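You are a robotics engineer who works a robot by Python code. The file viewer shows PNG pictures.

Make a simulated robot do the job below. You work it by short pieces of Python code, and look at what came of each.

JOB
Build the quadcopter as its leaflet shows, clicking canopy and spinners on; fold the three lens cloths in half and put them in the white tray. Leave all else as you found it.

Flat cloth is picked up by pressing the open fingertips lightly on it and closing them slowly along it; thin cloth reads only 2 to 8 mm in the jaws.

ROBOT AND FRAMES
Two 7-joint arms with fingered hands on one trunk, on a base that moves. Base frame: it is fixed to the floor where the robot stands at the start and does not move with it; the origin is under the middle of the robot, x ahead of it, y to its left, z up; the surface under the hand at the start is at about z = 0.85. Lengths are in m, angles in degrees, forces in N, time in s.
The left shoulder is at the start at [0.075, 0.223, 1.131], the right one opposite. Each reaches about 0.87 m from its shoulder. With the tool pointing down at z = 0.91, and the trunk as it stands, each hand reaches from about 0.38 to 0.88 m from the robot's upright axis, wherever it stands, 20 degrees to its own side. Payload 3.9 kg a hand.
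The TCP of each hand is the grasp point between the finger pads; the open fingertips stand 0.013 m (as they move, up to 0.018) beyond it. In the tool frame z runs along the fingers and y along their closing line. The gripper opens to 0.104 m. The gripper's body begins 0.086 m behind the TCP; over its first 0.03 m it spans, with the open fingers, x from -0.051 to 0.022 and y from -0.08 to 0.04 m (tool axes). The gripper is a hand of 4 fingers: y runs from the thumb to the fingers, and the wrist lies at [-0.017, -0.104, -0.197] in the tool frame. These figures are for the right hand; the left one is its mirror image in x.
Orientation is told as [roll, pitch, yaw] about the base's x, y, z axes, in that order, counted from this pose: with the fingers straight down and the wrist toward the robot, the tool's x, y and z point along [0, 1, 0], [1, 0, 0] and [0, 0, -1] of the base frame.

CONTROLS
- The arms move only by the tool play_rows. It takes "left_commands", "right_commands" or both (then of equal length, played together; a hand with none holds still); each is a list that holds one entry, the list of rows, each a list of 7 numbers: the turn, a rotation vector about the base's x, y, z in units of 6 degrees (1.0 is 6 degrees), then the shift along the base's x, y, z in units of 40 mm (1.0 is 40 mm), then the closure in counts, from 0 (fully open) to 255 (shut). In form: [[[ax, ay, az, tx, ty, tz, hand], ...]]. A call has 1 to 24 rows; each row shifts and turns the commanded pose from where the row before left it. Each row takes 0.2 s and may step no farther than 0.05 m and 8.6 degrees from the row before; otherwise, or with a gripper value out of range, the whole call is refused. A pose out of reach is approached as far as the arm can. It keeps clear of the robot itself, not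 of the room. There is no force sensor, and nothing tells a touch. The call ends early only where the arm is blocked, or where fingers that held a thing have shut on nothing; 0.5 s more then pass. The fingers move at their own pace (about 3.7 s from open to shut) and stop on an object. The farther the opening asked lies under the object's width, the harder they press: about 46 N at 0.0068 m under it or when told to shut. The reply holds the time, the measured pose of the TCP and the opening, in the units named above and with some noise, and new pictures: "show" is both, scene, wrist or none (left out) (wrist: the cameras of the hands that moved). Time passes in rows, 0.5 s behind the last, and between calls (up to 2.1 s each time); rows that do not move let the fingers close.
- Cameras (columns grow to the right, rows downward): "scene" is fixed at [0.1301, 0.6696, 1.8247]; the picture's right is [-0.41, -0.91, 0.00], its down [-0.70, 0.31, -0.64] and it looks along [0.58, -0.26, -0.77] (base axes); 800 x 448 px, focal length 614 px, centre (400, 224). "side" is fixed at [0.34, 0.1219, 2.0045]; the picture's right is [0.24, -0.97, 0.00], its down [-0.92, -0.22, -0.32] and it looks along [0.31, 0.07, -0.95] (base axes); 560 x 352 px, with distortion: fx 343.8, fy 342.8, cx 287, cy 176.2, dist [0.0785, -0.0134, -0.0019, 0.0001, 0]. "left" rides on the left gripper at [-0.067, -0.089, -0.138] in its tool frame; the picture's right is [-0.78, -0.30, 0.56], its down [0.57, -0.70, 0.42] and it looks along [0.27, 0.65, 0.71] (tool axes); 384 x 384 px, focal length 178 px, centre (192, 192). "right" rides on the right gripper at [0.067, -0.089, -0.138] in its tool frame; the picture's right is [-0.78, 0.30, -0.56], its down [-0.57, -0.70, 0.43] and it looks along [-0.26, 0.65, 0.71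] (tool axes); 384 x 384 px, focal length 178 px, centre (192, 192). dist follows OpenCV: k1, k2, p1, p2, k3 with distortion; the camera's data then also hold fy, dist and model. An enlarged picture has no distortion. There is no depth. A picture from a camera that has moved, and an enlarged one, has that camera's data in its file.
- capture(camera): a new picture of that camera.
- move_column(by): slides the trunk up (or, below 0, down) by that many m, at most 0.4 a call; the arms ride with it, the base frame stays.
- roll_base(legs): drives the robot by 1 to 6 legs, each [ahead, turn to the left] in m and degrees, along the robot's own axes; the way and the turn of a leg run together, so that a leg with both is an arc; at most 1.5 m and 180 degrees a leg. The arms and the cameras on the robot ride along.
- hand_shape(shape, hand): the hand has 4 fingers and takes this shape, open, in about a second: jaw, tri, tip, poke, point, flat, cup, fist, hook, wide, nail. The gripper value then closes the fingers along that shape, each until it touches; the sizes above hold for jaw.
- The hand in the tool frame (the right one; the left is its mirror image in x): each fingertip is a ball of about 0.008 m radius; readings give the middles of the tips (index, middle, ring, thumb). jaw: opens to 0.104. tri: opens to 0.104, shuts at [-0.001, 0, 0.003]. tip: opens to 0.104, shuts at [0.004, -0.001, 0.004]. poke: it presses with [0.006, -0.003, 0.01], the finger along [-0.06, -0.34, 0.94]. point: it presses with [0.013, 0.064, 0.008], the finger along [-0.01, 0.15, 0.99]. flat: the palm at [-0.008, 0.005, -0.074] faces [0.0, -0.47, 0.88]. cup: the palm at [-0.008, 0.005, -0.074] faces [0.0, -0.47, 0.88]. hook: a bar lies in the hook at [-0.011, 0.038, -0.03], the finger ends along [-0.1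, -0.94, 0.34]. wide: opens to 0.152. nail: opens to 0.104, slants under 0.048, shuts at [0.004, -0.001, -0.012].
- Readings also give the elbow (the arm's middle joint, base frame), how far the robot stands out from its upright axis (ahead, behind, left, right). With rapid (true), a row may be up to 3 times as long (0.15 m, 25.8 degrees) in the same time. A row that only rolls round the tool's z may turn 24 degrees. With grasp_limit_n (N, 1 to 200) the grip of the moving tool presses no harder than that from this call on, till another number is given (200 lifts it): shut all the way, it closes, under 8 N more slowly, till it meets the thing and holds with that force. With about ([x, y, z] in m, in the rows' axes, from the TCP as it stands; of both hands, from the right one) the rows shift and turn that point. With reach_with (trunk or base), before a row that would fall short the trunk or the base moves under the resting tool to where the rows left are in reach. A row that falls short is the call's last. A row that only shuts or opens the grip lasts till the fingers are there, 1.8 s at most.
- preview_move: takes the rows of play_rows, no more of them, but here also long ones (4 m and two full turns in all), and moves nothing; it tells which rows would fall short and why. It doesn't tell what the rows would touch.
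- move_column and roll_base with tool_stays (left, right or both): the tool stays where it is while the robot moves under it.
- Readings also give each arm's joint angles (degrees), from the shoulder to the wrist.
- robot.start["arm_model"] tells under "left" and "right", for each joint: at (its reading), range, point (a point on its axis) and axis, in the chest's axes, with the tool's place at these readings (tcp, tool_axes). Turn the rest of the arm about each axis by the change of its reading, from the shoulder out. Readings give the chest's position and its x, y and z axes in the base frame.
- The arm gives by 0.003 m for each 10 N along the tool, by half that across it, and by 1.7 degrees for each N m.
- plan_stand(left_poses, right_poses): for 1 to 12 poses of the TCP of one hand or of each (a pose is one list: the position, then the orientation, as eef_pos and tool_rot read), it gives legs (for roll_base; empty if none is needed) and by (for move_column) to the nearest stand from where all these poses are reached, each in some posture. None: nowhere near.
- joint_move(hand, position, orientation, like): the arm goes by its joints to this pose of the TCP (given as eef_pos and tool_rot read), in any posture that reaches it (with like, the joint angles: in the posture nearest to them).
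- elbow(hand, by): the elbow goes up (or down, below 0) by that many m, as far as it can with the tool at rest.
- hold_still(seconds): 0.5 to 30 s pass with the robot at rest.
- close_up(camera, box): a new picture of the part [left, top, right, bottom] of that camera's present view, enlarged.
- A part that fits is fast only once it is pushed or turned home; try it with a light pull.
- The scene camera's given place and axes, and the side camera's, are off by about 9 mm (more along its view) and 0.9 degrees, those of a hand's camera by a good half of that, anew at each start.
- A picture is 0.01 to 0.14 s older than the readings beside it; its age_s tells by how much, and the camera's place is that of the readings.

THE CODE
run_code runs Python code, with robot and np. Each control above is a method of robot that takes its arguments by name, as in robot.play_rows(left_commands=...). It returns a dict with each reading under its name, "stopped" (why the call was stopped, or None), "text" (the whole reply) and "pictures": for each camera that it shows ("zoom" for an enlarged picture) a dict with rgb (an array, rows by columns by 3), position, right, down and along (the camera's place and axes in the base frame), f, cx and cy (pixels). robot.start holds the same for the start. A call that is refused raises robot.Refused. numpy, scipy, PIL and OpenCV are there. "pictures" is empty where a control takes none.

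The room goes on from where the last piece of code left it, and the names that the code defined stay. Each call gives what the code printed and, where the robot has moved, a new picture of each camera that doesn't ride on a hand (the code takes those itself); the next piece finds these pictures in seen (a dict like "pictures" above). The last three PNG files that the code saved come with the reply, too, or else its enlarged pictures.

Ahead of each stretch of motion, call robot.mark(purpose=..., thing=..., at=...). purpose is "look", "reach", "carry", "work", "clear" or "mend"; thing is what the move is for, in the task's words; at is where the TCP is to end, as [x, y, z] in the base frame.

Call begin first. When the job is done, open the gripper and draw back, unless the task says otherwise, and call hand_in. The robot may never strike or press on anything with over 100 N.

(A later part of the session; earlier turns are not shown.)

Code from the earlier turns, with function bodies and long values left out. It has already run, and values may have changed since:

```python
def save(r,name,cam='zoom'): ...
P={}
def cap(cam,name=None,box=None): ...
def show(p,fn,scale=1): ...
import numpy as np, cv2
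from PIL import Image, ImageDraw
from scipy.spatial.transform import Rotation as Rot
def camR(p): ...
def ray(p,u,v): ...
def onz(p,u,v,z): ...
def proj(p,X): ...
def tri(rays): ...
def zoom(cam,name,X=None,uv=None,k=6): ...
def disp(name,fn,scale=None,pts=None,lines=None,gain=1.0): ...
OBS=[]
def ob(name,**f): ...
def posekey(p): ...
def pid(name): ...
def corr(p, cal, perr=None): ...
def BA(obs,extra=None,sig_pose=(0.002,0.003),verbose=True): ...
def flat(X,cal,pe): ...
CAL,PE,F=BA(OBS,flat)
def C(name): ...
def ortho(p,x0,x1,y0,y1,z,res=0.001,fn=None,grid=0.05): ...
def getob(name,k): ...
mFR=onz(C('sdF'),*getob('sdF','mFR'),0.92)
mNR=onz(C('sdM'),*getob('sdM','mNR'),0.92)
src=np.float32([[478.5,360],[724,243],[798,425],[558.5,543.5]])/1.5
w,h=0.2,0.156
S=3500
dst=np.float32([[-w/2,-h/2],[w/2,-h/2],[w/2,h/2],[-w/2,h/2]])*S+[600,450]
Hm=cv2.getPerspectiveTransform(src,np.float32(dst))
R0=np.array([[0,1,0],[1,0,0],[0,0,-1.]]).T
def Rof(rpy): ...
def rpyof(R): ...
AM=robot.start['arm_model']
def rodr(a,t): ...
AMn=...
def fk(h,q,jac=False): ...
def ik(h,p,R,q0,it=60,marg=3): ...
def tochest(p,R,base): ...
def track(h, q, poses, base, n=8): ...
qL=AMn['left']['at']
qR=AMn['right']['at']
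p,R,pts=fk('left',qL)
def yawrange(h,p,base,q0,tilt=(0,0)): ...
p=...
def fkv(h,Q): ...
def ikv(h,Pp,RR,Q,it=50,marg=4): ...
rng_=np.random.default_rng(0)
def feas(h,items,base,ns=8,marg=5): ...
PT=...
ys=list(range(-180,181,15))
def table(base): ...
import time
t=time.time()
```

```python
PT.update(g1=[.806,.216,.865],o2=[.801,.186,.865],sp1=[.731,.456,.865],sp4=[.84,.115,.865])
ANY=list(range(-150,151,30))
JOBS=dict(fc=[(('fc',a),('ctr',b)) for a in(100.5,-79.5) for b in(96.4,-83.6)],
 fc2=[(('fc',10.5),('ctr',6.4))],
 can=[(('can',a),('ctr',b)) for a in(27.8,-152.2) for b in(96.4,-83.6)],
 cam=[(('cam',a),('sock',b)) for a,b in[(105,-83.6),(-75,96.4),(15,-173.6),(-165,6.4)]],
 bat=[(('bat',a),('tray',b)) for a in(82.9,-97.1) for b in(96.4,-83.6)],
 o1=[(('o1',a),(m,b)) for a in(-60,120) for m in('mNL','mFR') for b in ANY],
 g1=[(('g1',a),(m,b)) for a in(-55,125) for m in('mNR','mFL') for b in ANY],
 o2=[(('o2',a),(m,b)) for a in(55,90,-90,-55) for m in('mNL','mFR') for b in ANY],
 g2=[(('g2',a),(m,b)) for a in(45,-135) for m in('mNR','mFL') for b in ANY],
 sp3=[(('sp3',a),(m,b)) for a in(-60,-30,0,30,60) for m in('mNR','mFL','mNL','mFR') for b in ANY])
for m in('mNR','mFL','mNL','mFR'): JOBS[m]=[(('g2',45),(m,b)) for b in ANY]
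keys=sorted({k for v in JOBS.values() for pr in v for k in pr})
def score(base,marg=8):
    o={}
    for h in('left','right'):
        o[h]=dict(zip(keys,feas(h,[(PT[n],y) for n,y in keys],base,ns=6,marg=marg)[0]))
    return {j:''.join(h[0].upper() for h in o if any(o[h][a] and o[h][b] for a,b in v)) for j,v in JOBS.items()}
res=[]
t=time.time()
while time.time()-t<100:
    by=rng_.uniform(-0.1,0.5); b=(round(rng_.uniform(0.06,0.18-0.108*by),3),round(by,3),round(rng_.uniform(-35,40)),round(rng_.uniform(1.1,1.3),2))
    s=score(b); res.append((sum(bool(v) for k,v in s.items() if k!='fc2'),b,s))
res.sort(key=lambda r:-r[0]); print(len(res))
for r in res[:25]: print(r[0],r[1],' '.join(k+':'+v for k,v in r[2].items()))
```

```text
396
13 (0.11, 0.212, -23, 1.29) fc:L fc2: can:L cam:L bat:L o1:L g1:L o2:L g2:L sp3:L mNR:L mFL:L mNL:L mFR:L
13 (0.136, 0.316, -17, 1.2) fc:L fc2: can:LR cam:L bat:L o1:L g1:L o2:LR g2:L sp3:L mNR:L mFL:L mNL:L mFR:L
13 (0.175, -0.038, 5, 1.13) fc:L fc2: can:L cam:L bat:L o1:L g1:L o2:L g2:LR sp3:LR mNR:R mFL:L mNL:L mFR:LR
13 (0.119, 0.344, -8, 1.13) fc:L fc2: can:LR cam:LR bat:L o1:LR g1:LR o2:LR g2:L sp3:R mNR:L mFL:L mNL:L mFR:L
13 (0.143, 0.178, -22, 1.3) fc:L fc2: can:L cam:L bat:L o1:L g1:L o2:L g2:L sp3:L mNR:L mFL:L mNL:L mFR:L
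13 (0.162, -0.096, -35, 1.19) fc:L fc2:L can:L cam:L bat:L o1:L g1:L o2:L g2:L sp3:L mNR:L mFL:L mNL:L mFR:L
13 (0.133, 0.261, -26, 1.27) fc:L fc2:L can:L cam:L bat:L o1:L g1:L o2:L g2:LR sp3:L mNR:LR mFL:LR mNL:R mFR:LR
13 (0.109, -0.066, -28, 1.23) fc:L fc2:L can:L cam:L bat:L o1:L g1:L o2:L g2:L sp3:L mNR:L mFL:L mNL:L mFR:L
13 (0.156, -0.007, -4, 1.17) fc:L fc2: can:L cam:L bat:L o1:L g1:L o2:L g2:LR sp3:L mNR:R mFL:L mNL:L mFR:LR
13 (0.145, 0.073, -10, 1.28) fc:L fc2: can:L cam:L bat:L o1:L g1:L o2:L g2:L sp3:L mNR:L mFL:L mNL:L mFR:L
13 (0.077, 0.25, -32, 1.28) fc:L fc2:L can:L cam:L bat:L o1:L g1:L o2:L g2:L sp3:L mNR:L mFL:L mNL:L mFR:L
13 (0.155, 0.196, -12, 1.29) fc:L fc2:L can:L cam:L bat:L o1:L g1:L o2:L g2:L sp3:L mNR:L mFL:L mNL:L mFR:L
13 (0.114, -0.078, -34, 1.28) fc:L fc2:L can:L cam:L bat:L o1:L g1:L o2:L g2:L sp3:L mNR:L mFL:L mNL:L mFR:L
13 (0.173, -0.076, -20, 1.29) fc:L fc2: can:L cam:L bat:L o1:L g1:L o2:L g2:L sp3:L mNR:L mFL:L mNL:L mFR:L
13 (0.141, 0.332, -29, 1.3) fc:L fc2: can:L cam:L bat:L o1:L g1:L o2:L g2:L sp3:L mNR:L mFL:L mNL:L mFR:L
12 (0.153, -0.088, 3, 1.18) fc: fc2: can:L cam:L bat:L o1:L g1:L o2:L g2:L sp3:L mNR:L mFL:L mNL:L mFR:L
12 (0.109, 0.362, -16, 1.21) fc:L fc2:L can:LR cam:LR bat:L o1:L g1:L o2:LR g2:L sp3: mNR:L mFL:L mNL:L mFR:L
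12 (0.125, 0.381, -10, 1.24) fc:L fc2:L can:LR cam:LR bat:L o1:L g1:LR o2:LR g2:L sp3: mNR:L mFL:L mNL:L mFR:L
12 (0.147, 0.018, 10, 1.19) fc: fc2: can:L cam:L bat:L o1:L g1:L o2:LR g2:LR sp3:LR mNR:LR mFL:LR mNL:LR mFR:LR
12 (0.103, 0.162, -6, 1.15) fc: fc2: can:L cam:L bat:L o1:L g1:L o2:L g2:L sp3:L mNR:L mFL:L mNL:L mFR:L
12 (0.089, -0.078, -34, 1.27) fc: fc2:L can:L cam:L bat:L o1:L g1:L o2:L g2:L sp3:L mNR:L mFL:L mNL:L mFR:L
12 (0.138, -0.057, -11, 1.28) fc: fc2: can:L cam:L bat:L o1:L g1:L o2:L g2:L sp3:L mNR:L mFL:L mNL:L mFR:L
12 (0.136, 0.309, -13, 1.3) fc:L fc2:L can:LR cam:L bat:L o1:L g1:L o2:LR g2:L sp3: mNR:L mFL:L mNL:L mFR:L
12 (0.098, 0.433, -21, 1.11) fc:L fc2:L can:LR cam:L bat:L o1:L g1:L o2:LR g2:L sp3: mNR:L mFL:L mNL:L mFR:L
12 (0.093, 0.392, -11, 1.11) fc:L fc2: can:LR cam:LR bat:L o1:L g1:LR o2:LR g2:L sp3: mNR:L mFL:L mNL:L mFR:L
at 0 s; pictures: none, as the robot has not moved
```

```python
def arc(s,th):
    a=np.radians(th); return (round(s*np.sin(a)/a,3),round(s*(1-np.cos(a))/a,3),th)
def table1(base,h='left',marg=8):
    o=feas(h,[(p,y) for p in PT.values() for y in ys],base,ns=12,marg=marg)[0].reshape(len(PT),-1)
    return [''.join(('|' if y%90==0 else '#') if k else '.' for y,k in zip(ys,o[i])) for i in range(len(PT))]
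for cz in (1.13,1.2,1.28):
    bs=[arc(s,th)+(cz,) for s,th in[(0.13,-25),(0.16,-25),(0.13,-35),(0.16,-35)]]
    T=[table1(b) for b in bs]; print(bs)
    for i,n in enumerate(PT): print('%5s'%n,'   '.join(t[i] for t in T))
```

```text
[(np.float64(0.126), np.float64(-0.028), -25, 1.13), (np.float64(0.155), np.float64(-0.034), -25, 1.13), (np.float64(0.122), np.float64(-0.038), -35, 1.13), (np.float64(0.15), np.float64(-0.047), -35, 1.13)]
   fc ........####|#####|##....   .......#####|#####|###...   ........####|#####|###...   ........####|#####|####..
  can |#####|#####|#####|#####|   |#####|#####|#####|#####|   .#####|#####|#####|##..#.   |#####|#####|#####|#####.
  cam .....#|#####|#####|#####.   |.####|#####|#####|#####|   .....#|#####|#####|#####.   |...##|#####|#####|#####.
  bat ........####|#####|###...   ........####|#####|####..   .........###|#####|###...   ........####|#####|####..
   o1 ....##|#####|#####|####..   |#####|#####|#####|#####|   ...###|#####|#####|#####.   |#####|#####|#####|#####|
   g2 |#####|#####|#####|..###|   |#####|#####|#####|..###|   |#####|#####|#####|#..##|   |#####|#####.#.###|#..##|
  sp3 ......|#####|#####|#.....   .....#|#####|#####|##....   .....#|#####|#####|##....   ....##|#####|#####|###...
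  sp2 |#####|#####|#####|#####|   .#####|#####|#####|###.#.   |#####|#####|#####|#####|   |.####|#####|#####|####.|
 sock .##..#|.#................   ...#..|..................   |..##...#.#.............|   |#........#..............
  ctr |#####|...#..............   .#.###|..#...............   ..##.#|...#............#|   .#.##....###............|
 tray |#####|##..#|.........##|   |#####|#..##..........##|   |#..##|##..#.#..........|   |#.###|##..#|..........#|
  mNL ..#.......#.|...........|   ...........#.............   .##..#...#.#.#...........   ..........#.|#...........
  mNR .........................   .........................   .........................   .........................
  mFL |#####|####.|###.....#.#|   |###.#|####.|.####.....#|   |#####|#####|.##.....#.#|   |.#.#..#####|#####..#..#.
  mFR |#####|####..........###|   |#####|.#............###|   |#####|##..............#|   .#####|####............#.
   g1 |#####|#####|#####|#####|   |#####|#####|#####|##.##|   |#####|#####|#####|#####|   |#####|#####|#####|#.###|
   o2 |#####|#####|#####|##...|   |#####|#####|#####|###.#|   |#####|#####|#####|#####|   |#####|#####|#####|###.#|
  sp1 |....#|#####|#####|#####|   |..###|#####|#####|#####|   ......|#####|#####|#####|   |....#|#####|#####|#####|
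  sp4 ...###|#####|#####|###...   |#####|#####|#####|#####|   |#####|#####|#####|####.|   |#####|#####|#####|###.#|
[(np.float64(0.126), np.float64(-0.028), -25, 1.2), (np.float64(0.155), np.float64(-0.034), -25, 1.2), (np.float64(0.122), np.float64(-0.038), -35, 1.2), (np.float64(0.15), np.float64(-0.047), -35, 1.2)]
   fc .........###|#####|##....   ........####|#####|###...   .........###|#####|##....   ........####|#####|###...
  can |#####|#####|#####|####.|   |#####|#####|#####|##..#|   |#####|#####|#####|##..#|   .#####|#####|#####|####.|
  cam .....#|#####|#####|#####.   ..####|#####|#####|#####|   ......|#####|#####|#####.   ....##|#####|#####|#####|
  bat .........###|#####|###...   ........####|#####|####..   .........###|#####|###...   .........###|#####|####..
   o1 ....##|#####|#####|####..   .#####|#####|#####|####..   ....##|#####|#####|#####.   .#####|#####|#####|###.#|
   g2 |#####|#####|#####|..###|   |#####|#####|#####|..###|   |#####|#####|#####|#.###|   |#####|#####|#####|#.###|
  sp3 .......#####|#####|......   .....#|#####|#####|##....   ......|#####|#####|##....   .....#|#####|#####|###...
  sp2 |#####|#####|#####|###.#|   |#####|#####|#####|###.#|   ..####|#####|#####|#####|   |.####|#####|#####|#####|
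 sock .####....................   .###.#...................   |.#........#...........#.   |.###..#...#............|
  ctr |#####|...##...........#|   |#####.....#............|   |#####|#.###|.........##|   |#####|.....|.........#.|
 tray |#####|##.##|#........##|   |#####|#####|.........##|   |#####|#####|#........##|   .#####|##.##|#.........#|
  mNL |###.#|#..#.|.........##|   ..#.#.|....#|#........##|   .##..#..#..#|##.........|   |#.##...##.#.##......#..|
  mNR ....#....................   .........................   ..#.##...................   ..#......................
  mFL |#####|#####.###.....###|   |#####|####.|###..|...#.|   |#.###|#####.###....##..|   .##.##|#####.####.....##.
  mFR |#####|####..........###|   |#####|..............###|   |#####|##.#..........###|   |#####|...##..........##|
   g1 |#####|#####|#####|####.|   |#####|#####|#####|#.###|   |#####|#####|#####|#####|   |#####|#####|#####|####.|
   o2 |#####|#####|#####|#####|   |#####|#####|#####|##.##|   |#####|#####|#####|#####|   |#####|#####|#####|##.##|
  sp1 |.....|#####|#####|#####|   |...##|#####|#####|#####|   .......#####|#####|#####|   |.....|#####|#####|#####|
  sp4 ....##|#####|#####|###...   |#####|#####|#####|#####|   ..####|#####|#####|##.#..   |#####|#####|#####|#####|
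[(np.float64(0.126), np.float64(-0.028), -25, 1.28), (np.float64(0.155), np.float64(-0.034), -25, 1.28), (np.float64(0.122), np.float64(-0.038), -35, 1.28), (np.float64(0.15), np.float64(-0.047), -35, 1.28)]
   fc ..........##|#####|#.....   .........###|#####|##....   ..........##|#####|#.....   .........###|#####|##....
  can |#####|#####|#####|###..|   |#####|#####|#####|####.|   |#####|#####|#####|#####|   |#####|#####|#####|#####|
  cam .......#####|#####|####..   .....#|#####|#####|####..   .......#####|#####|####..   ......|#####|#####|#####.
  bat ..........##|#####|##....   .........###|#####|###...   ..........##|#####|##....   ..........##|#####|###...
   o1 ......|#####|#####|###...   ....##|#####|#####|####..   ......|#####|#####|####..   ....##|#####|#####|#####.
   g2 |#####|#####|#####|###.#|   |#####|#####|#####|#####|   |#####|#####|#####|#####|   |#####|#####|#####|###.#|
  sp3 .......#####|#####|......   ......|#####|#####|#.....   .......#####|#####|#.....   ......|#####|#####|##....
  sp2 |.####|#####|#####|#####|   |#####|#####|#####|#####|   |#.###|#####|#####|####.|   .#####|#####|#####|#####|
 sock |#####|#...............#|   .#####...................   |.####|#...............#|   |#####|#..............##.
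  ctr |#####|###.......#|..###|   |#####|##..#|.....|#..##|   |#####|###..|.....|#..##|   |#####|##....#.....#..##|
 tray |#####|#####|#####|#..##|   |#####|#####....##|#.###|   |#####|#####.#####|#.###|   |#####|#####|#####|#..##|
  mNL |#####|###.............#|   .#####|##....##.......##|   |###..|####...##.....###|   |####..####..#.##...####.
  mNR ....#....................   .........................   .#.##....................   .........................
  mFL |#####|#####|#####|###.#|   |#####|#####|#####|#####|   |#####|#####|#####|#####|   |#####|#####|#####|#.###|
  mFR |#####|#####...###..####|   |#####|##.......##..####|   |#####|###......##...###|   |#####|##..#.....#..####|
   g1 ....##|#####|#####|####..   |#####|#####|#####|#####|   ...###|#####|#####|#####.   |#####|#####|#####|##.##|
   o2 ...###|#####|#####|####..   |#####|#####|#####|#####|   |#####|#####|#####|#####|   |#####|#####|#####|#####|
  sp1 .......#####|#####|#####.   ......|#####|#####|#####|   ........####|#####|#####.   |......#####|#####|#####|
  sp4 .....#|#####|#####|##....   ...###|#####|#####|##....   ....##|#####|#####|###...   |#####|#####|#####|####.|
at 0 s; pictures: none, as the robot has not moved
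```

```python
ST=dict(robot.start)
def pose(h): return np.array(ST[h+'_eef_pos']),Rof(ST[h+'_tool_rot'])
def longrows(h,wps,g=0,base=(0,0,0,1.13),start=None):
    p,R=start or pose(h); rows=[]
    for q,rpy in wps:
        q,Rq=tochest(q,Rof(rpy),base); q=q+[0,0,1.13]
        rv=np.degrees(Rot.from_matrix(Rq@R.T).as_rotvec())
        rows.append([float(x) for x in np.r_[rv/6,(q-p)/0.04,g]]); p,R=q,Rq
    return rows
def prev(h,wps,base=(0,0,0,1.13),start=None,full=False):
    r=robot.preview_move(**{h+'_commands':[longrows(h,wps,0,base,start)]}); return r if full else r['text']
up=np.array([0,0,0.08])
A={k:np.array(v) for k,v in PT.items()}
b=(0.15,0,0,1.13)
r=prev('left',[(A['fc']+up,[0,0,100.5]),(A['fc'],[0,0,100.5]),(A['fc']+up,[0,0,100.5]),([.68,.33,.95],[0,0,8]),(A['ctr']+up,[0,0,-83.6]),(A['ctr'],[0,0,-83.6])],b,full=True); print(r.keys(),r['text'])
for b in [(0.13,0,0,1.13),(0.15,0,0,1.13),(0.15,0,0,1.2),(0.17,0,0,1.2),(0.17,0,0,1.28)]:
    print(b)
    print(' fc ',prev('left',[(A['fc']+up,[0,0,100.5]),(A['fc'],[0,0,100.5]),(A['fc']+up,[0,0,100.5]),([.68,.33,.95],[0,0,8]),(A['ctr']+up,[0,0,-83.6]),(A['ctr'],[0,0,-83.6])],b))
    print(' fc2',prev('left',[(A['fc']+up,[0,0,10.5]),(A['fc'],[0,0,10.5]),(A['fc']+up,[0,0,10.5]),(A['ctr']+up,[0,0,6]),(A['ctr'],[0,0,6])],b))
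    print(' cam',prev('left',[(A['cam']+up,[0,0,105]),(A['cam'],[0,0,105]),(A['cam']+up,[0,0,105]),([.65,.33,.95],[0,0,8]),(A['sock']+up,[0,0,-83.6]),(A['sock'],[0,0,-83.6])],b))
```

```text
dict_keys(['stopped', 'text', 'every row is in reach', 'left fingertips at the last pose, as now bent (base frame)', 'pictures']) every row is in reach
left fingertips at the last pose, as now bent (base frame): [[0.35, 0.21, 0.887], [0.372, 0.211, 0.886], [0.396, 0.214, 0.89], [0.348, 0.329, 0.889]]
(0.13, 0, 0, 1.13)
 fc  left hand would fall short: row 2 (row 2: the arm is stretched; short by 0.02 m and 0.0 degrees; another posture of the arm reaches the last pose; with reach_with the robot looks for a place from which the rows are in reach)
left fingertips at the last pose, as now bent (base frame): [[0.37, 0.21, 0.887], [0.392, 0.211, 0.886], [0.416, 0.214, 0.89], [0.368, 0.329, 0.889]]
 fc2 left hand would fall short: row 4, 5 (row 4: joint 4 at its end (1 is at the shoulder); short by 0.09 m and 2.0 degrees; another posture of the arm reaches the last pose; with reach_with the robot looks for a place from which the rows are in reach)
left fingertips at the last pose, as now bent (base frame): [[0.435, 0.264, 0.887], [0.433, 0.287, 0.886], [0.431, 0.311, 0.89], [0.315, 0.264, 0.889]]
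 cam every row is in reach
left fingertips at the last pose, as now bent (base frame): [[0.318, 0.205, 0.897], [0.34, 0.206, 0.896], [0.364, 0.209, 0.9], [0.316, 0.324, 0.899]]
(0.15, 0, 0, 1.13)
 fc  every row is in reach
left fingertips at the last pose, as now bent (base frame): [[0.35, 0.21, 0.887], [0.372, 0.211, 0.886], [0.396, 0.214, 0.89], [0.348, 0.329, 0.889]]
 fc2 left hand would fall short: row 4, 5 (row 4: joint 4, 6 at its end (1 is at the shoulder); short by 0.094 m and 2.0 degrees; another posture of the arm reaches the last pose; with reach_with the robot looks for a place from which the rows are in reach)
left fingertips at the last pose, as now bent (base frame): [[0.415, 0.264, 0.887], [0.413, 0.287, 0.886], [0.411, 0.311, 0.89], [0.295, 0.264, 0.889]]
 cam left hand would fall short: row 5, 6 (row 5: joint 4, 5 at its end (1 is at the shoulder); short by 0.02 m and 8.0 degrees; another posture of the arm reaches the last pose; with reach_with the robot looks for a place from which the rows are in reach)
left fingertips at the last pose, as now bent (base frame): [[0.298, 0.205, 0.897], [0.32, 0.206, 0.896], [0.344, 0.209, 0.9], [0.296, 0.324, 0.899]]
(0.15, 0, 0, 1.2)
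 fc  every row is in reach
left fingertips at the last pose, as now bent (base frame): [[0.35, 0.21, 0.817], [0.372, 0.211, 0.816], [0.396, 0.214, 0.82], [0.348, 0.329, 0.819]]
 fc2 left hand would fall short: row 4, 5 (row 4: the arm would meet the robot's body; short by 0.067 m and 1.0 degrees; another posture of the arm reaches the last pose; with reach_with the robot looks for a place from which the rows are in reach)
left fingertips at the last pose, as now bent (base frame): [[0.415, 0.264, 0.817], [0.413, 0.287, 0.816], [0.411, 0.311, 0.82], [0.295, 0.264, 0.819]]
 cam every row is in reach
left fingertips at the last pose, as now bent (base frame): [[0.298, 0.205, 0.827], [0.32, 0.206, 0.826], [0.344, 0.209, 0.83], [0.296, 0.324, 0.829]]
(0.17, 0, 0, 1.2)
 fc  every row is in reach
left fingertips at the last pose, as now bent (base frame): [[0.33, 0.21, 0.817], [0.352, 0.211, 0.816], [0.376, 0.214, 0.82], [0.328, 0.329, 0.819]]
 fc2 left hand would fall short: row 4, 5 (row 4: the arm would meet the robot's body; short by 0.087 m and 1.0 degrees; the last pose is in reach with the trunk moved by 0.05 m; with reach_with the robot looks for a place from which the rows are in reach)
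left fingertips at the last pose, as now bent (base frame): [[0.395, 0.264, 0.817], [0.393, 0.287, 0.816], [0.391, 0.311, 0.82], [0.275, 0.264, 0.819]]
 cam every row is in reach
left fingertips at the last pose, as now bent (base frame): [[0.278, 0.205, 0.827], [0.3, 0.206, 0.826], [0.324, 0.209, 0.83], [0.276, 0.324, 0.829]]
(0.17, 0, 0, 1.28)
 fc  left hand would fall short: row 2 (row 2: the arm is stretched; short by 0.016 m and 0.0 degrees; another posture of the arm reaches the last pose; with reach_with the robot looks for a place from which the rows are in reach)
left fingertips at the last pose, as now bent (base frame): [[0.33, 0.21, 0.737], [0.352, 0.211, 0.736], [0.376, 0.214, 0.74], [0.328, 0.329, 0.739]]
 fc2 left hand would fall short: row 4 (row 4: joint 2, 4 at its end (1 is at the shoulder); short by 0.041 m and 0.0 degrees; another posture of the arm reaches the last pose; with reach_with the robot looks for a place from which the rows are in reach)
left fingertips at the last pose, as now bent (base frame): [[0.395, 0.264, 0.737], [0.393, 0.287, 0.736], [0.391, 0.311, 0.74], [0.275, 0.264, 0.739]]
 cam every row is in reach
left fingertips at the last pose, as now bent (base frame): [[0.278, 0.205, 0.747], [0.3, 0.206, 0.746], [0.324, 0.209, 0.75], [0.276, 0.324, 0.749]]
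at 0 s; pictures: scene, side
```

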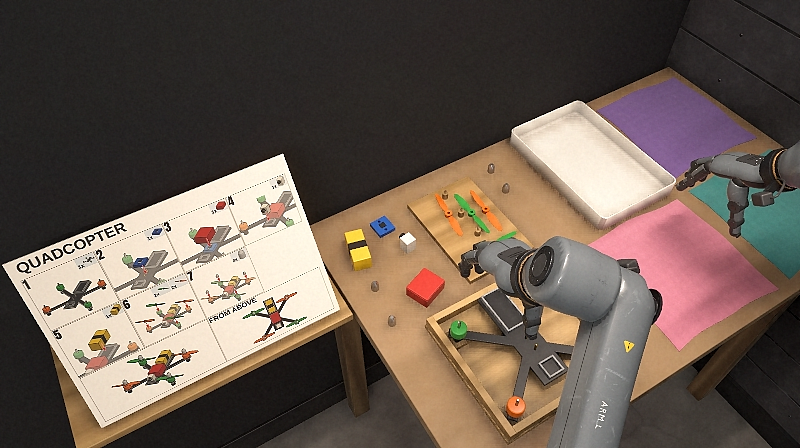

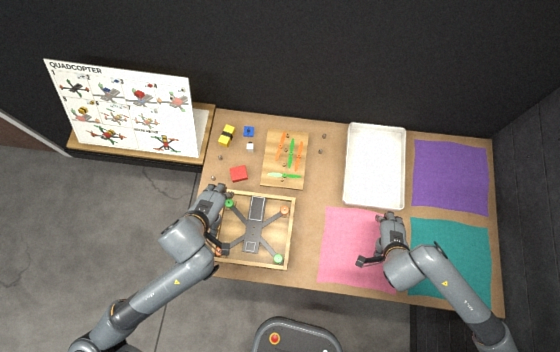

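```python
import re
def pp(h,a,ya,m,ym,b,off=(0,0,0)):
    off=np.array(off)
    w=[(A[a]+up,[0,0,ya]),(A[a],[0,0,ya]),(A[a]+up,[0,0,ya]),((A[a]+A[m])/2+up,[0,0,(ya+ym)/2]),(A[m]+up*0.6,[0,0,ym]),(A[m],[0,0,ym])]
    t=prev(h,w,b)
    if t.startswith('every'): return 'ok'
    m=re.search(r'row ([\d, ]+) \(row \d+: (.*?)[;(].*?short by ([\d.]+) m',t); return '%s:%s:%s'%(m.group(1),m.group(2)[:14],m.group(3))
t=time.time()
jobs=[('left','fc',100.5,'ctr',-83.6),('left','can',27.8,'ctr',-83.6),('left','can',-152.2,'ctr',-83.6),('left','cam',105,'sock',-83.6),('left','bat',82.9,'tray',-83.6),('left','bat',82.9,'tray',96.4),('left','o1',-60,'mNL',-85),('left','g1',-55,'mFL',-55),('left','sp3',0,'mFR',-80),('left','sp2',-80,'mNL',-85),('right','g2',45,'mNR',45),('right','o2',55,'mFR',55),('right','sp4',30,'mNR',40),('right','sp3',27,'mFR',40)]
for b in [(0.145,0,0,1.17),(0.16,0,0,1.2),(0.17,0,0,1.2),(0.17,0,0,1.24)]:
    print(b)
    for j in jobs: print('   ',j,pp(*j,b))
print(time.time()-t)
```

```text
(0.145, 0, 0, 1.17)
    ('left', 'fc', 100.5, 'ctr', -83.6) ok
    ('left', 'can', 27.8, 'ctr', -83.6) ok
    ('left', 'can', -152.2, 'ctr', -83.6) ok
    ('left', 'cam', 105, 'sock', -83.6) ok
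    ('left', 'bat', 82.9, 'tray', -83.6) ok
    ('left', 'bat', 82.9, 'tray', 96.4) ok
    ('left', 'o1', -60, 'mNL', -85) ok
    ('left', 'g1', -55, 'mFL', -55) ok
    ('left', 'sp3', 0, 'mFR', -80) ok
    ('left', 'sp2', -80, 'mNL', -85) ok
    ('right', 'g2', 45, 'mNR', 45) ok
    ('right', 'o2', 55, 'mFR', 55) 1, 2, 3, 4:joint 7 at its:0.063
    ('right', 'sp4', 30, 'mNR', 40) ok
    ('right', 'sp3', 27, 'mFR', 40) 1, 2, 3:joint 7 at its:0.028
(0.16, 0, 0, 1.2)
    ('left', 'fc', 100.5, 'ctr', -83.6) ok
    ('left', 'can', 27.8, 'ctr', -83.6) ok
    ('left', 'can', -152.2, 'ctr', -83.6) ok
    ('left', 'cam', 105, 'sock', -83.6) ok
    ('left', 'bat', 82.9, 'tray', -83.6) ok
    ('left', 'bat', 82.9, 'tray', 96.4) ok
    ('left', 'o1', -60, 'mNL', -85) ok
    ('left', 'g1', -55, 'mFL', -55) ok
    ('left', 'sp3', 0, 'mFR', -80) ok
    ('left', 'sp2', -80, 'mNL', -85) ok
    ('right', 'g2', 45, 'mNR', 45) ok
    ('right', 'o2', 55, 'mFR', 55) 1, 2, 3, 4:joint 7 at its:0.054
    ('right', 'sp4', 30, 'mNR', 40) ok
    ('right', 'sp3', 27, 'mFR', 40) 1, 2, 3:joint 7 at its:0.017
(0.17, 0, 0, 1.2)
    ('left', 'fc', 100.5, 'ctr', -83.6) ok
    ('left', 'can', 27.8, 'ctr', -83.6) ok
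    ('left', 'can', -152.2, 'ctr', -83.6) ok
    ('left', 'cam', 105, 'sock', -83.6) ok
    ('left', 'bat', 82.9, 'tray', -83.6) ok
    ('left', 'bat', 82.9, 'tray', 96.4) ok
    ('left', 'o1', -60, 'mNL', -85) ok
    ('left', 'g1', -55, 'mFL', -55) ok
    ('left', 'sp3', 0, 'mFR', -80) ok
    ('left', 'sp2', -80, 'mNL', -85) ok
    ('right', 'g2', 45, 'mNR', 45) ok
    ('right', 'o2', 55, 'mFR', 55) 1, 2, 3, 4:joint 7 at its:0.047
    ('right', 'sp4', 30, 'mNR', 40) ok
    ('right', 'sp3', 27, 'mFR', 40) 1, 2, 3:joint 7 at its:0.008
(0.17, 0, 0, 1.24)
    ('left', 'fc', 100.5, 'ctr', -83.6) ok
    ('left', 'can', 27.8, 'ctr', -83.6) ok
    ('left', 'can', -152.2, 'ctr', -83.6) ok
    ('left', 'cam', 105, 'sock', -83.6) ok
    ('left', 'bat', 82.9, 'tray', -83.6) ok
    ('left', 'bat', 82.9, 'tray', 96.4) ok
    ('left', 'o1', -60, 'mNL', -85) ok
    ('left', 'g1', -55, 'mFL', -55) ok
    ('left', 'sp3', 0, 'mFR', -80) ok
    ('left', 'sp2', -80, 'mNL', -85) ok
    ('right', 'g2', 45, 'mNR', 45) ok
    ('right', 'o2', 55, 'mFR', 55) 1, 2, 3, 4:joint 7 at its:0.052
    ('right', 'sp4', 30, 'mNR', 40) ok
    ('right', 'sp3', 27, 'mFR', 40) 1, 2, 3:joint 7 at its:0.011
6.214498281478882
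at 0 s; pictures: scene, side
```

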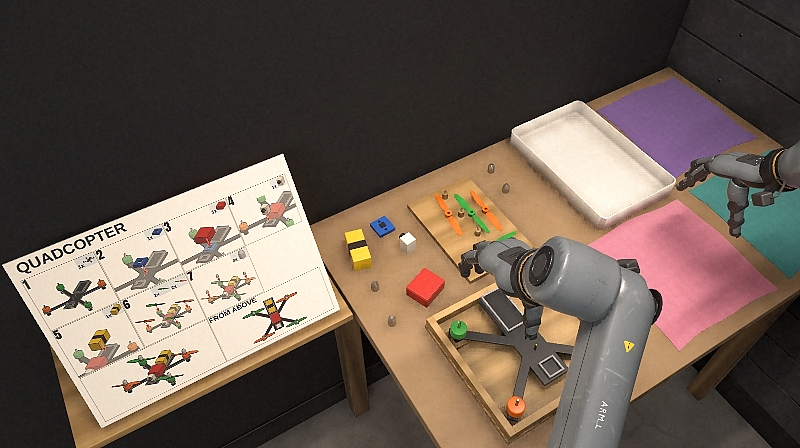

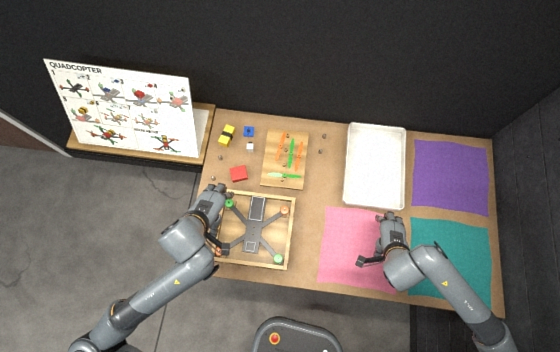

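```python
p=cap('side','w1',[420,60,560,180]); disp('w1','a.png',gain=2.2)
p=cap('scene','w2',[600,0,760,100]); disp('w2','b.png',gain=2.2)
p=cap('side','w3',[20,80,260,240]); disp('w3','c.png',gain=2.2)
```

```text
at 0 s; pictures: a.png, b.png, c.png
```

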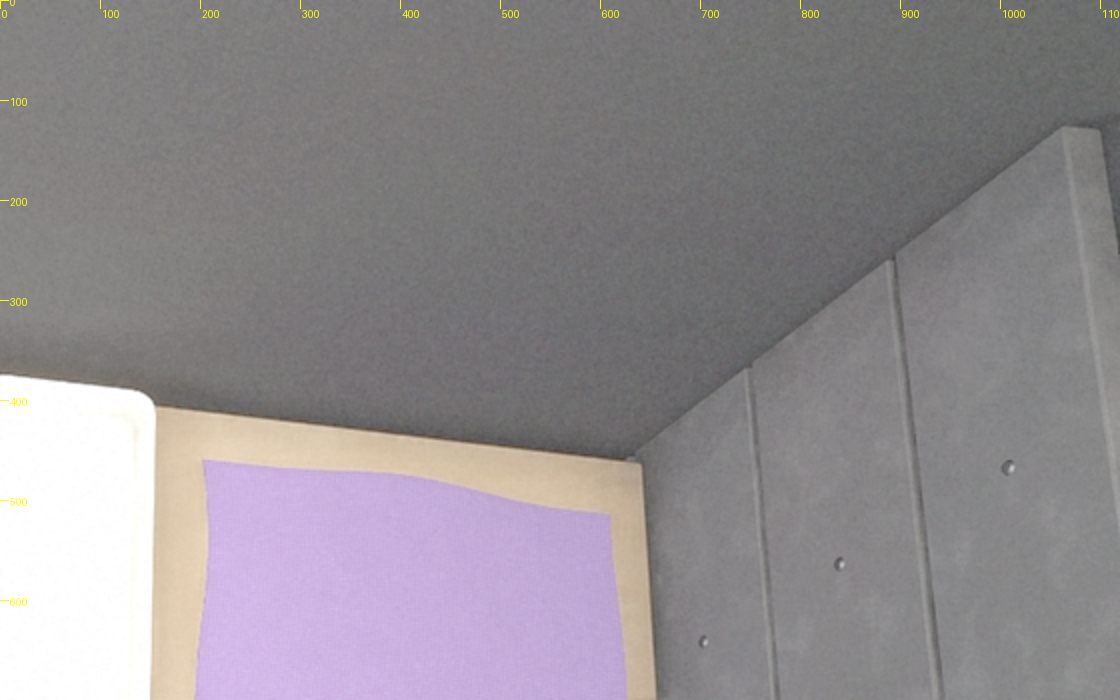

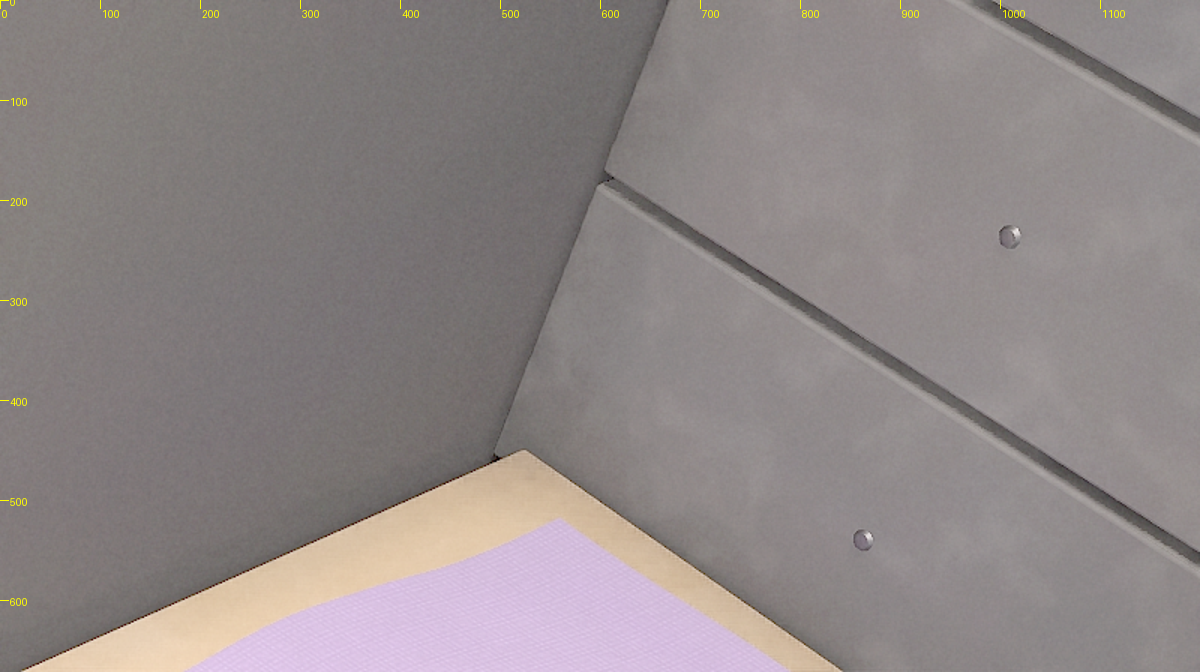

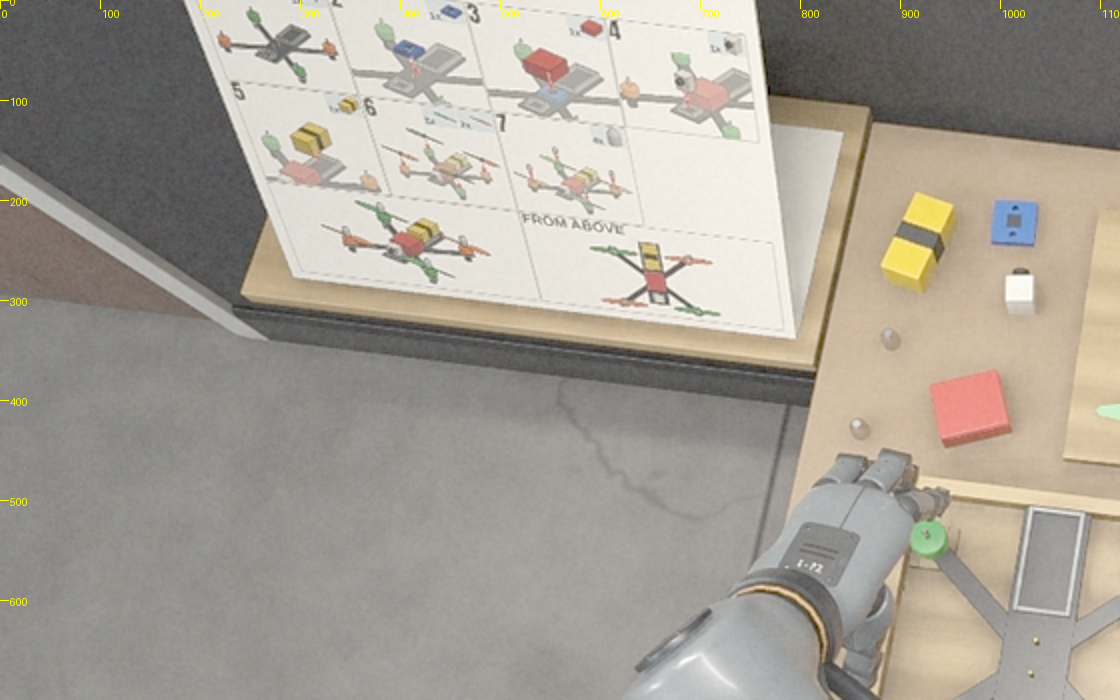

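```python
def R_(name,u,v): s=P[name]['scale']; return ray(C(name),u/s,v/s)
def Z_(name,u,v,z): s=P[name]['scale']; return onz(C(name),u/s,v/s,z)
print('table corner',tri([R_('w1',642,463),R_('w2',525,449)]))
print('plank end',tri([R_('w1',748,368),R_('w2',601,181)]))
print('bolt1',tri([R_('w1',703,641),R_('w2',863,540)]),'bolt2',tri([R_('w1',839,564),R_('w2',1010,237)]))
print('floor line',Z_('w3',272,340,0),Z_('w3',808,406,0))
print('table far-left',Z_('w3',874,122,0.8545),'side table',Z_('w3',871,107,0.8545))
o,d=R_('w1',1063,127); print([o+d*t for t in (1.0,1.1,1.15)])
```

```text
table corner (array([ 1.0314, -0.4687,  0.8543]), [np.float64(0.43), np.float64(0.43)])
plank end (array([ 1.0436, -0.4699,  0.9599]), [np.float64(0.11), np.float64(0.11)])
bolt1 (array([ 0.8983, -0.4856,  0.8999]), [np.float64(0.45), np.float64(0.45)]) bolt2 (array([ 0.898 , -0.4859,  1.0206]), [np.float64(0.31), np.float64(0.31)])
floor line [0.8131 1.5603 0.    ] [0.8991 0.7892 0.    ]
table far-left [0.9225 0.5314 0.8545] side table [0.9359 0.5383 0.8545]
[array([ 0.9175, -0.3629,  1.3444]), array([ 0.9748, -0.4116,  1.2785]), array([ 1.0034, -0.436 ,  1.2455])]
at 0 s; pictures: none, as the robot has not moved
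```

```python
LOG=[]
def upd(r):
    for k,v in r.items():
        if k not in('pictures','text'): ST[k]=v
    LOG.append({k:v for k,v in r.items() if k!='pictures'})
    if r.get('stopped'): print('STOPPED:',r['stopped'])
    return r
def rep(h):
    print(h,'pos',ST[h+'_eef_pos'],'rot',ST[h+'_tool_rot'],'w',ST[h+'_grip_width'],'elb',ST[h+'_elbow'],'q',ST[h+'_joint angles'])
_cap0=cap
def cap(cam,name=None,box=None):
    p=_cap0(cam,name,box); p['st']=dict(ST); return p
robot.mark(purpose='reach',thing='blue board of the quadcopter',at=[0.857,0.387,0.86])
r=upd(robot.hand_shape(shape='nail',hand='left')); print(r['text'])
r=upd(robot.move_column(by=0.07))
r=upd(robot.roll_base(legs=[[0.16,0]])); print(r['text'])
```

```text
clock: 0.9
left_eef_pos: [0.5007, 0.3356, 1.0787]
left_tool_rot: [-0.3, 0.0, -0.3]
left_grip_width: 0.0983
left_shape: nail
left_fingertips: [[-0.0124, 0.0578, 0.0026], [0.0107, -0.0024, -0.0409], [0.0301, -0.0074, -0.0496], [0.0, -0.06, 0.0014]]
left_joint angles: [12.5, 81.9, 13.6, 129.8, 75.6, -86.7, 40.7]
left_elbow: [0.1279, 0.5071, 1.1049]
right_eef_pos: [0.5561, -0.105, 0.9929]
right_tool_rot: [0.0, 0.1, 0.5]
right_grip_width: 0.1037
right_shape: jaw
right_fingertips: [[0.0119, 0.0595, 0.0028], [-0.011, 0.0597, 0.004], [-0.0351, 0.0596, 0.0001], [-0.0005, -0.0591, 0.0011]]
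right_joint angles: [58.2, 57.0, -36.2, 109.3, -125.3, 90.2, -128.5]
right_elbow: [0.2989, -0.4139, 1.092]
trunk travel left (down, up): [-0.583, 0.357]
robot x, y, heading: [0.0005, 0.0004, -0.2]
stands out: [0.64, 0.24, 0.58, 0.49]
chest position: [-0.0, 0.0001, 1.13]
chest axes: [[1.0, 0.0, -0.0001], [0.0, 1.0, -0.0001], [0.0001, 0.0001, 1.0]]
clock: 4.3
left_eef_pos: [0.664, 0.3347, 1.1487]
left_tool_rot: [-0.3, 0.0, -0.4]
left_grip_width: 0.098
left_shape: nail
left_fingertips: [[-0.0124, 0.0578, 0.0026], [0.0113, -0.0031, -0.0452], [0.0299, -0.0077, -0.0545], [0.0, -0.06, 0.0014]]
left_joint angles: [12.4, 81.6, 13.5, 129.8, 75.4, -86.8, 40.7]
left_elbow: [0.2919, 0.507, 1.175]
right_eef_pos: [0.7194, -0.1059, 1.0631]
right_tool_rot: [0.0, 0.1, 0.5]
right_grip_width: 0.1037
right_shape: jaw
right_fingertips: [[0.0119, 0.0595, 0.0028], [-0.011, 0.0597, 0.004], [-0.0346, 0.0599, -0.0005], [-0.0005, -0.0591, 0.0011]]
right_joint angles: [58.0, 56.7, -36.1, 109.3, -125.5, 90.3, -128.6]
right_elbow: [0.4622, -0.4138, 1.1621]
trunk travel left (down, up): [-0.654, 0.286]
robot x, y, heading: [0.1672, 0.0, -0.1]
stands out: [0.64, 0.24, 0.58, 0.49]
chest position: [0.1631, -0.0001, 1.2014]
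chest axes: [[1.0, -0.0012, 0.0005], [0.0012, 1.0, 0.0], [-0.0005, 0.0, 1.0]]
at 4 s; pictures: scene, side
```

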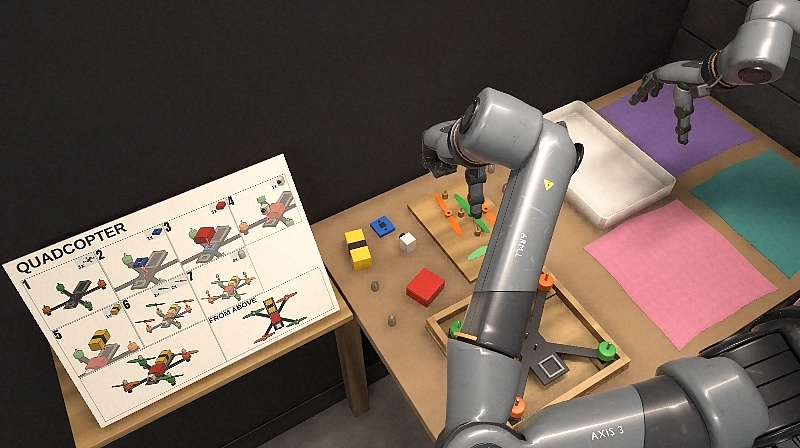

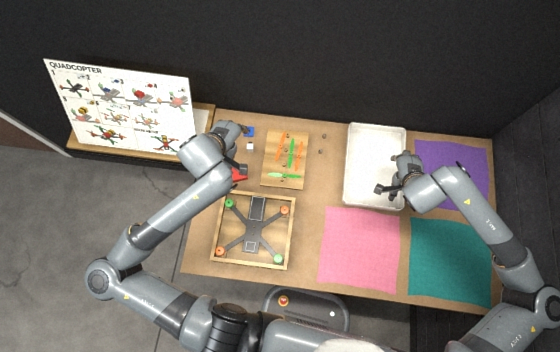

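```python
zoom('left','L1a',X=[.80,.22,.87],k=4); disp('L1a','a.png')
zoom('left','L1b',X=[.79,.38,.87],k=4); disp('L1b','b.png')
zoom('left','L1c',X=[.53,.27,.89],k=3); disp('L1c','c.png')
```

```text
at 4 s; pictures: a.png, b.png, c.png
```

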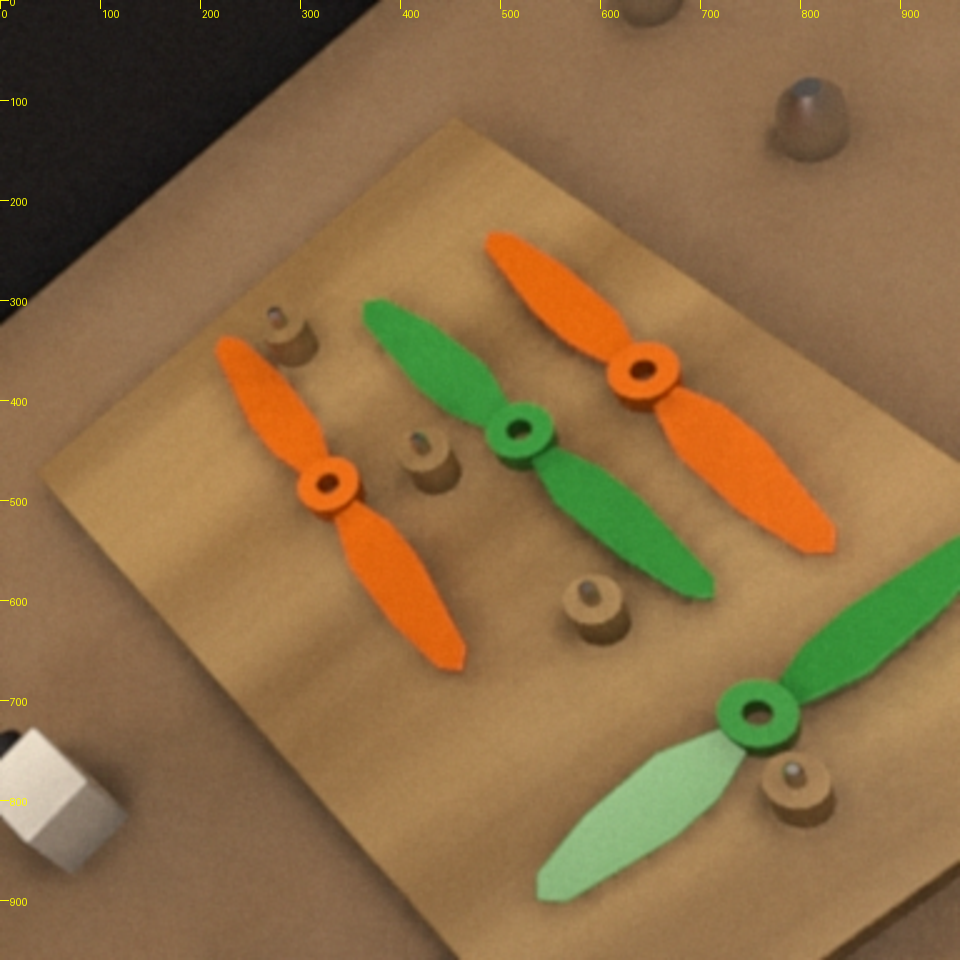

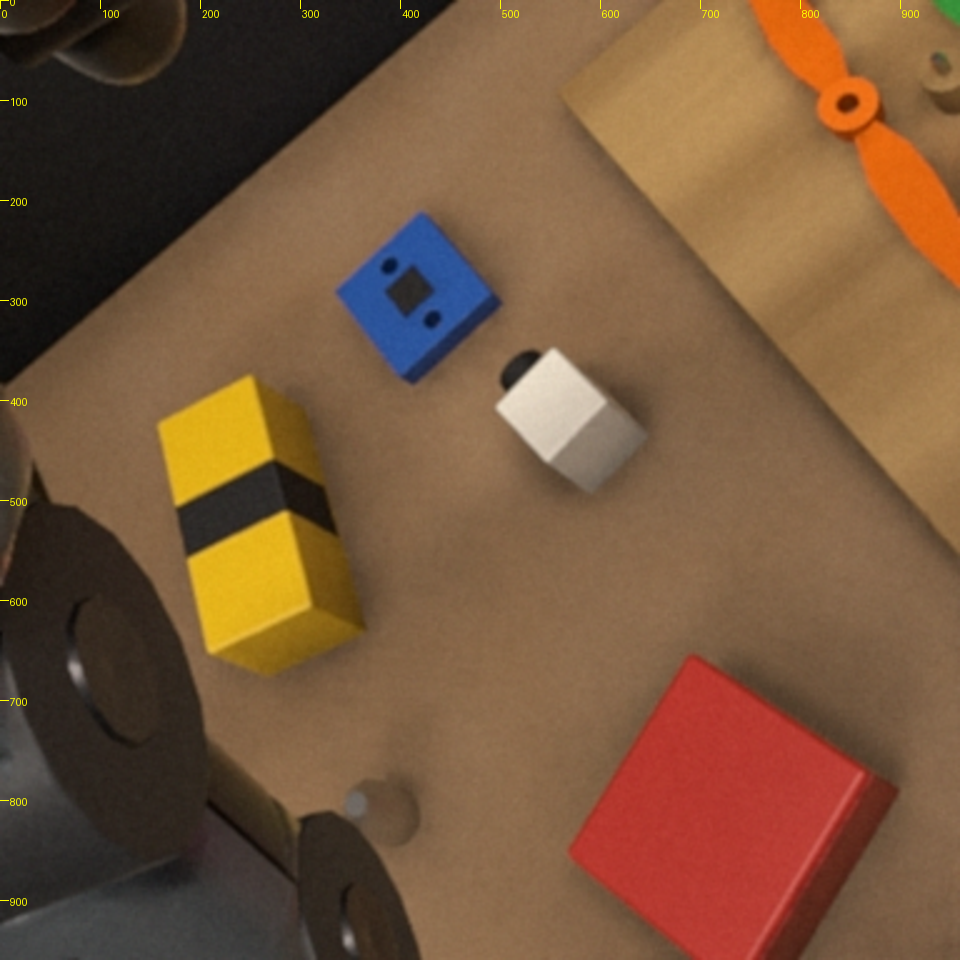

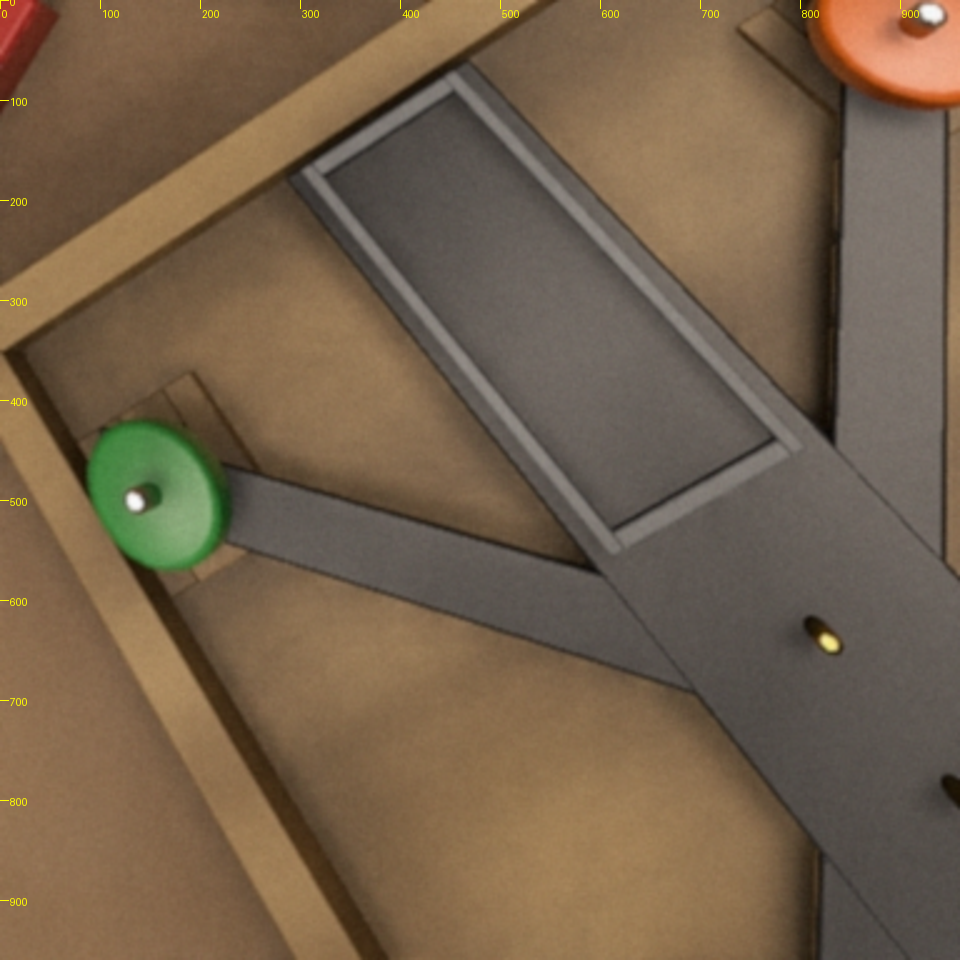

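```python
zoom('scene','scM2',X=[.5,.18,.91],k=4); disp('scM2','a.png')
zoom('side','sdM2',X=[.505,.27,.9],k=4.2); disp('sdM2','b.png')
p=cap('right','R1'); disp('R1','c.png')
cap('side','sdCl',[300,110,520,320]); cap('scene','scCl',[480,50,800,370]);
```

```text
at 4 s; pictures: a.png, b.png, c.png
```

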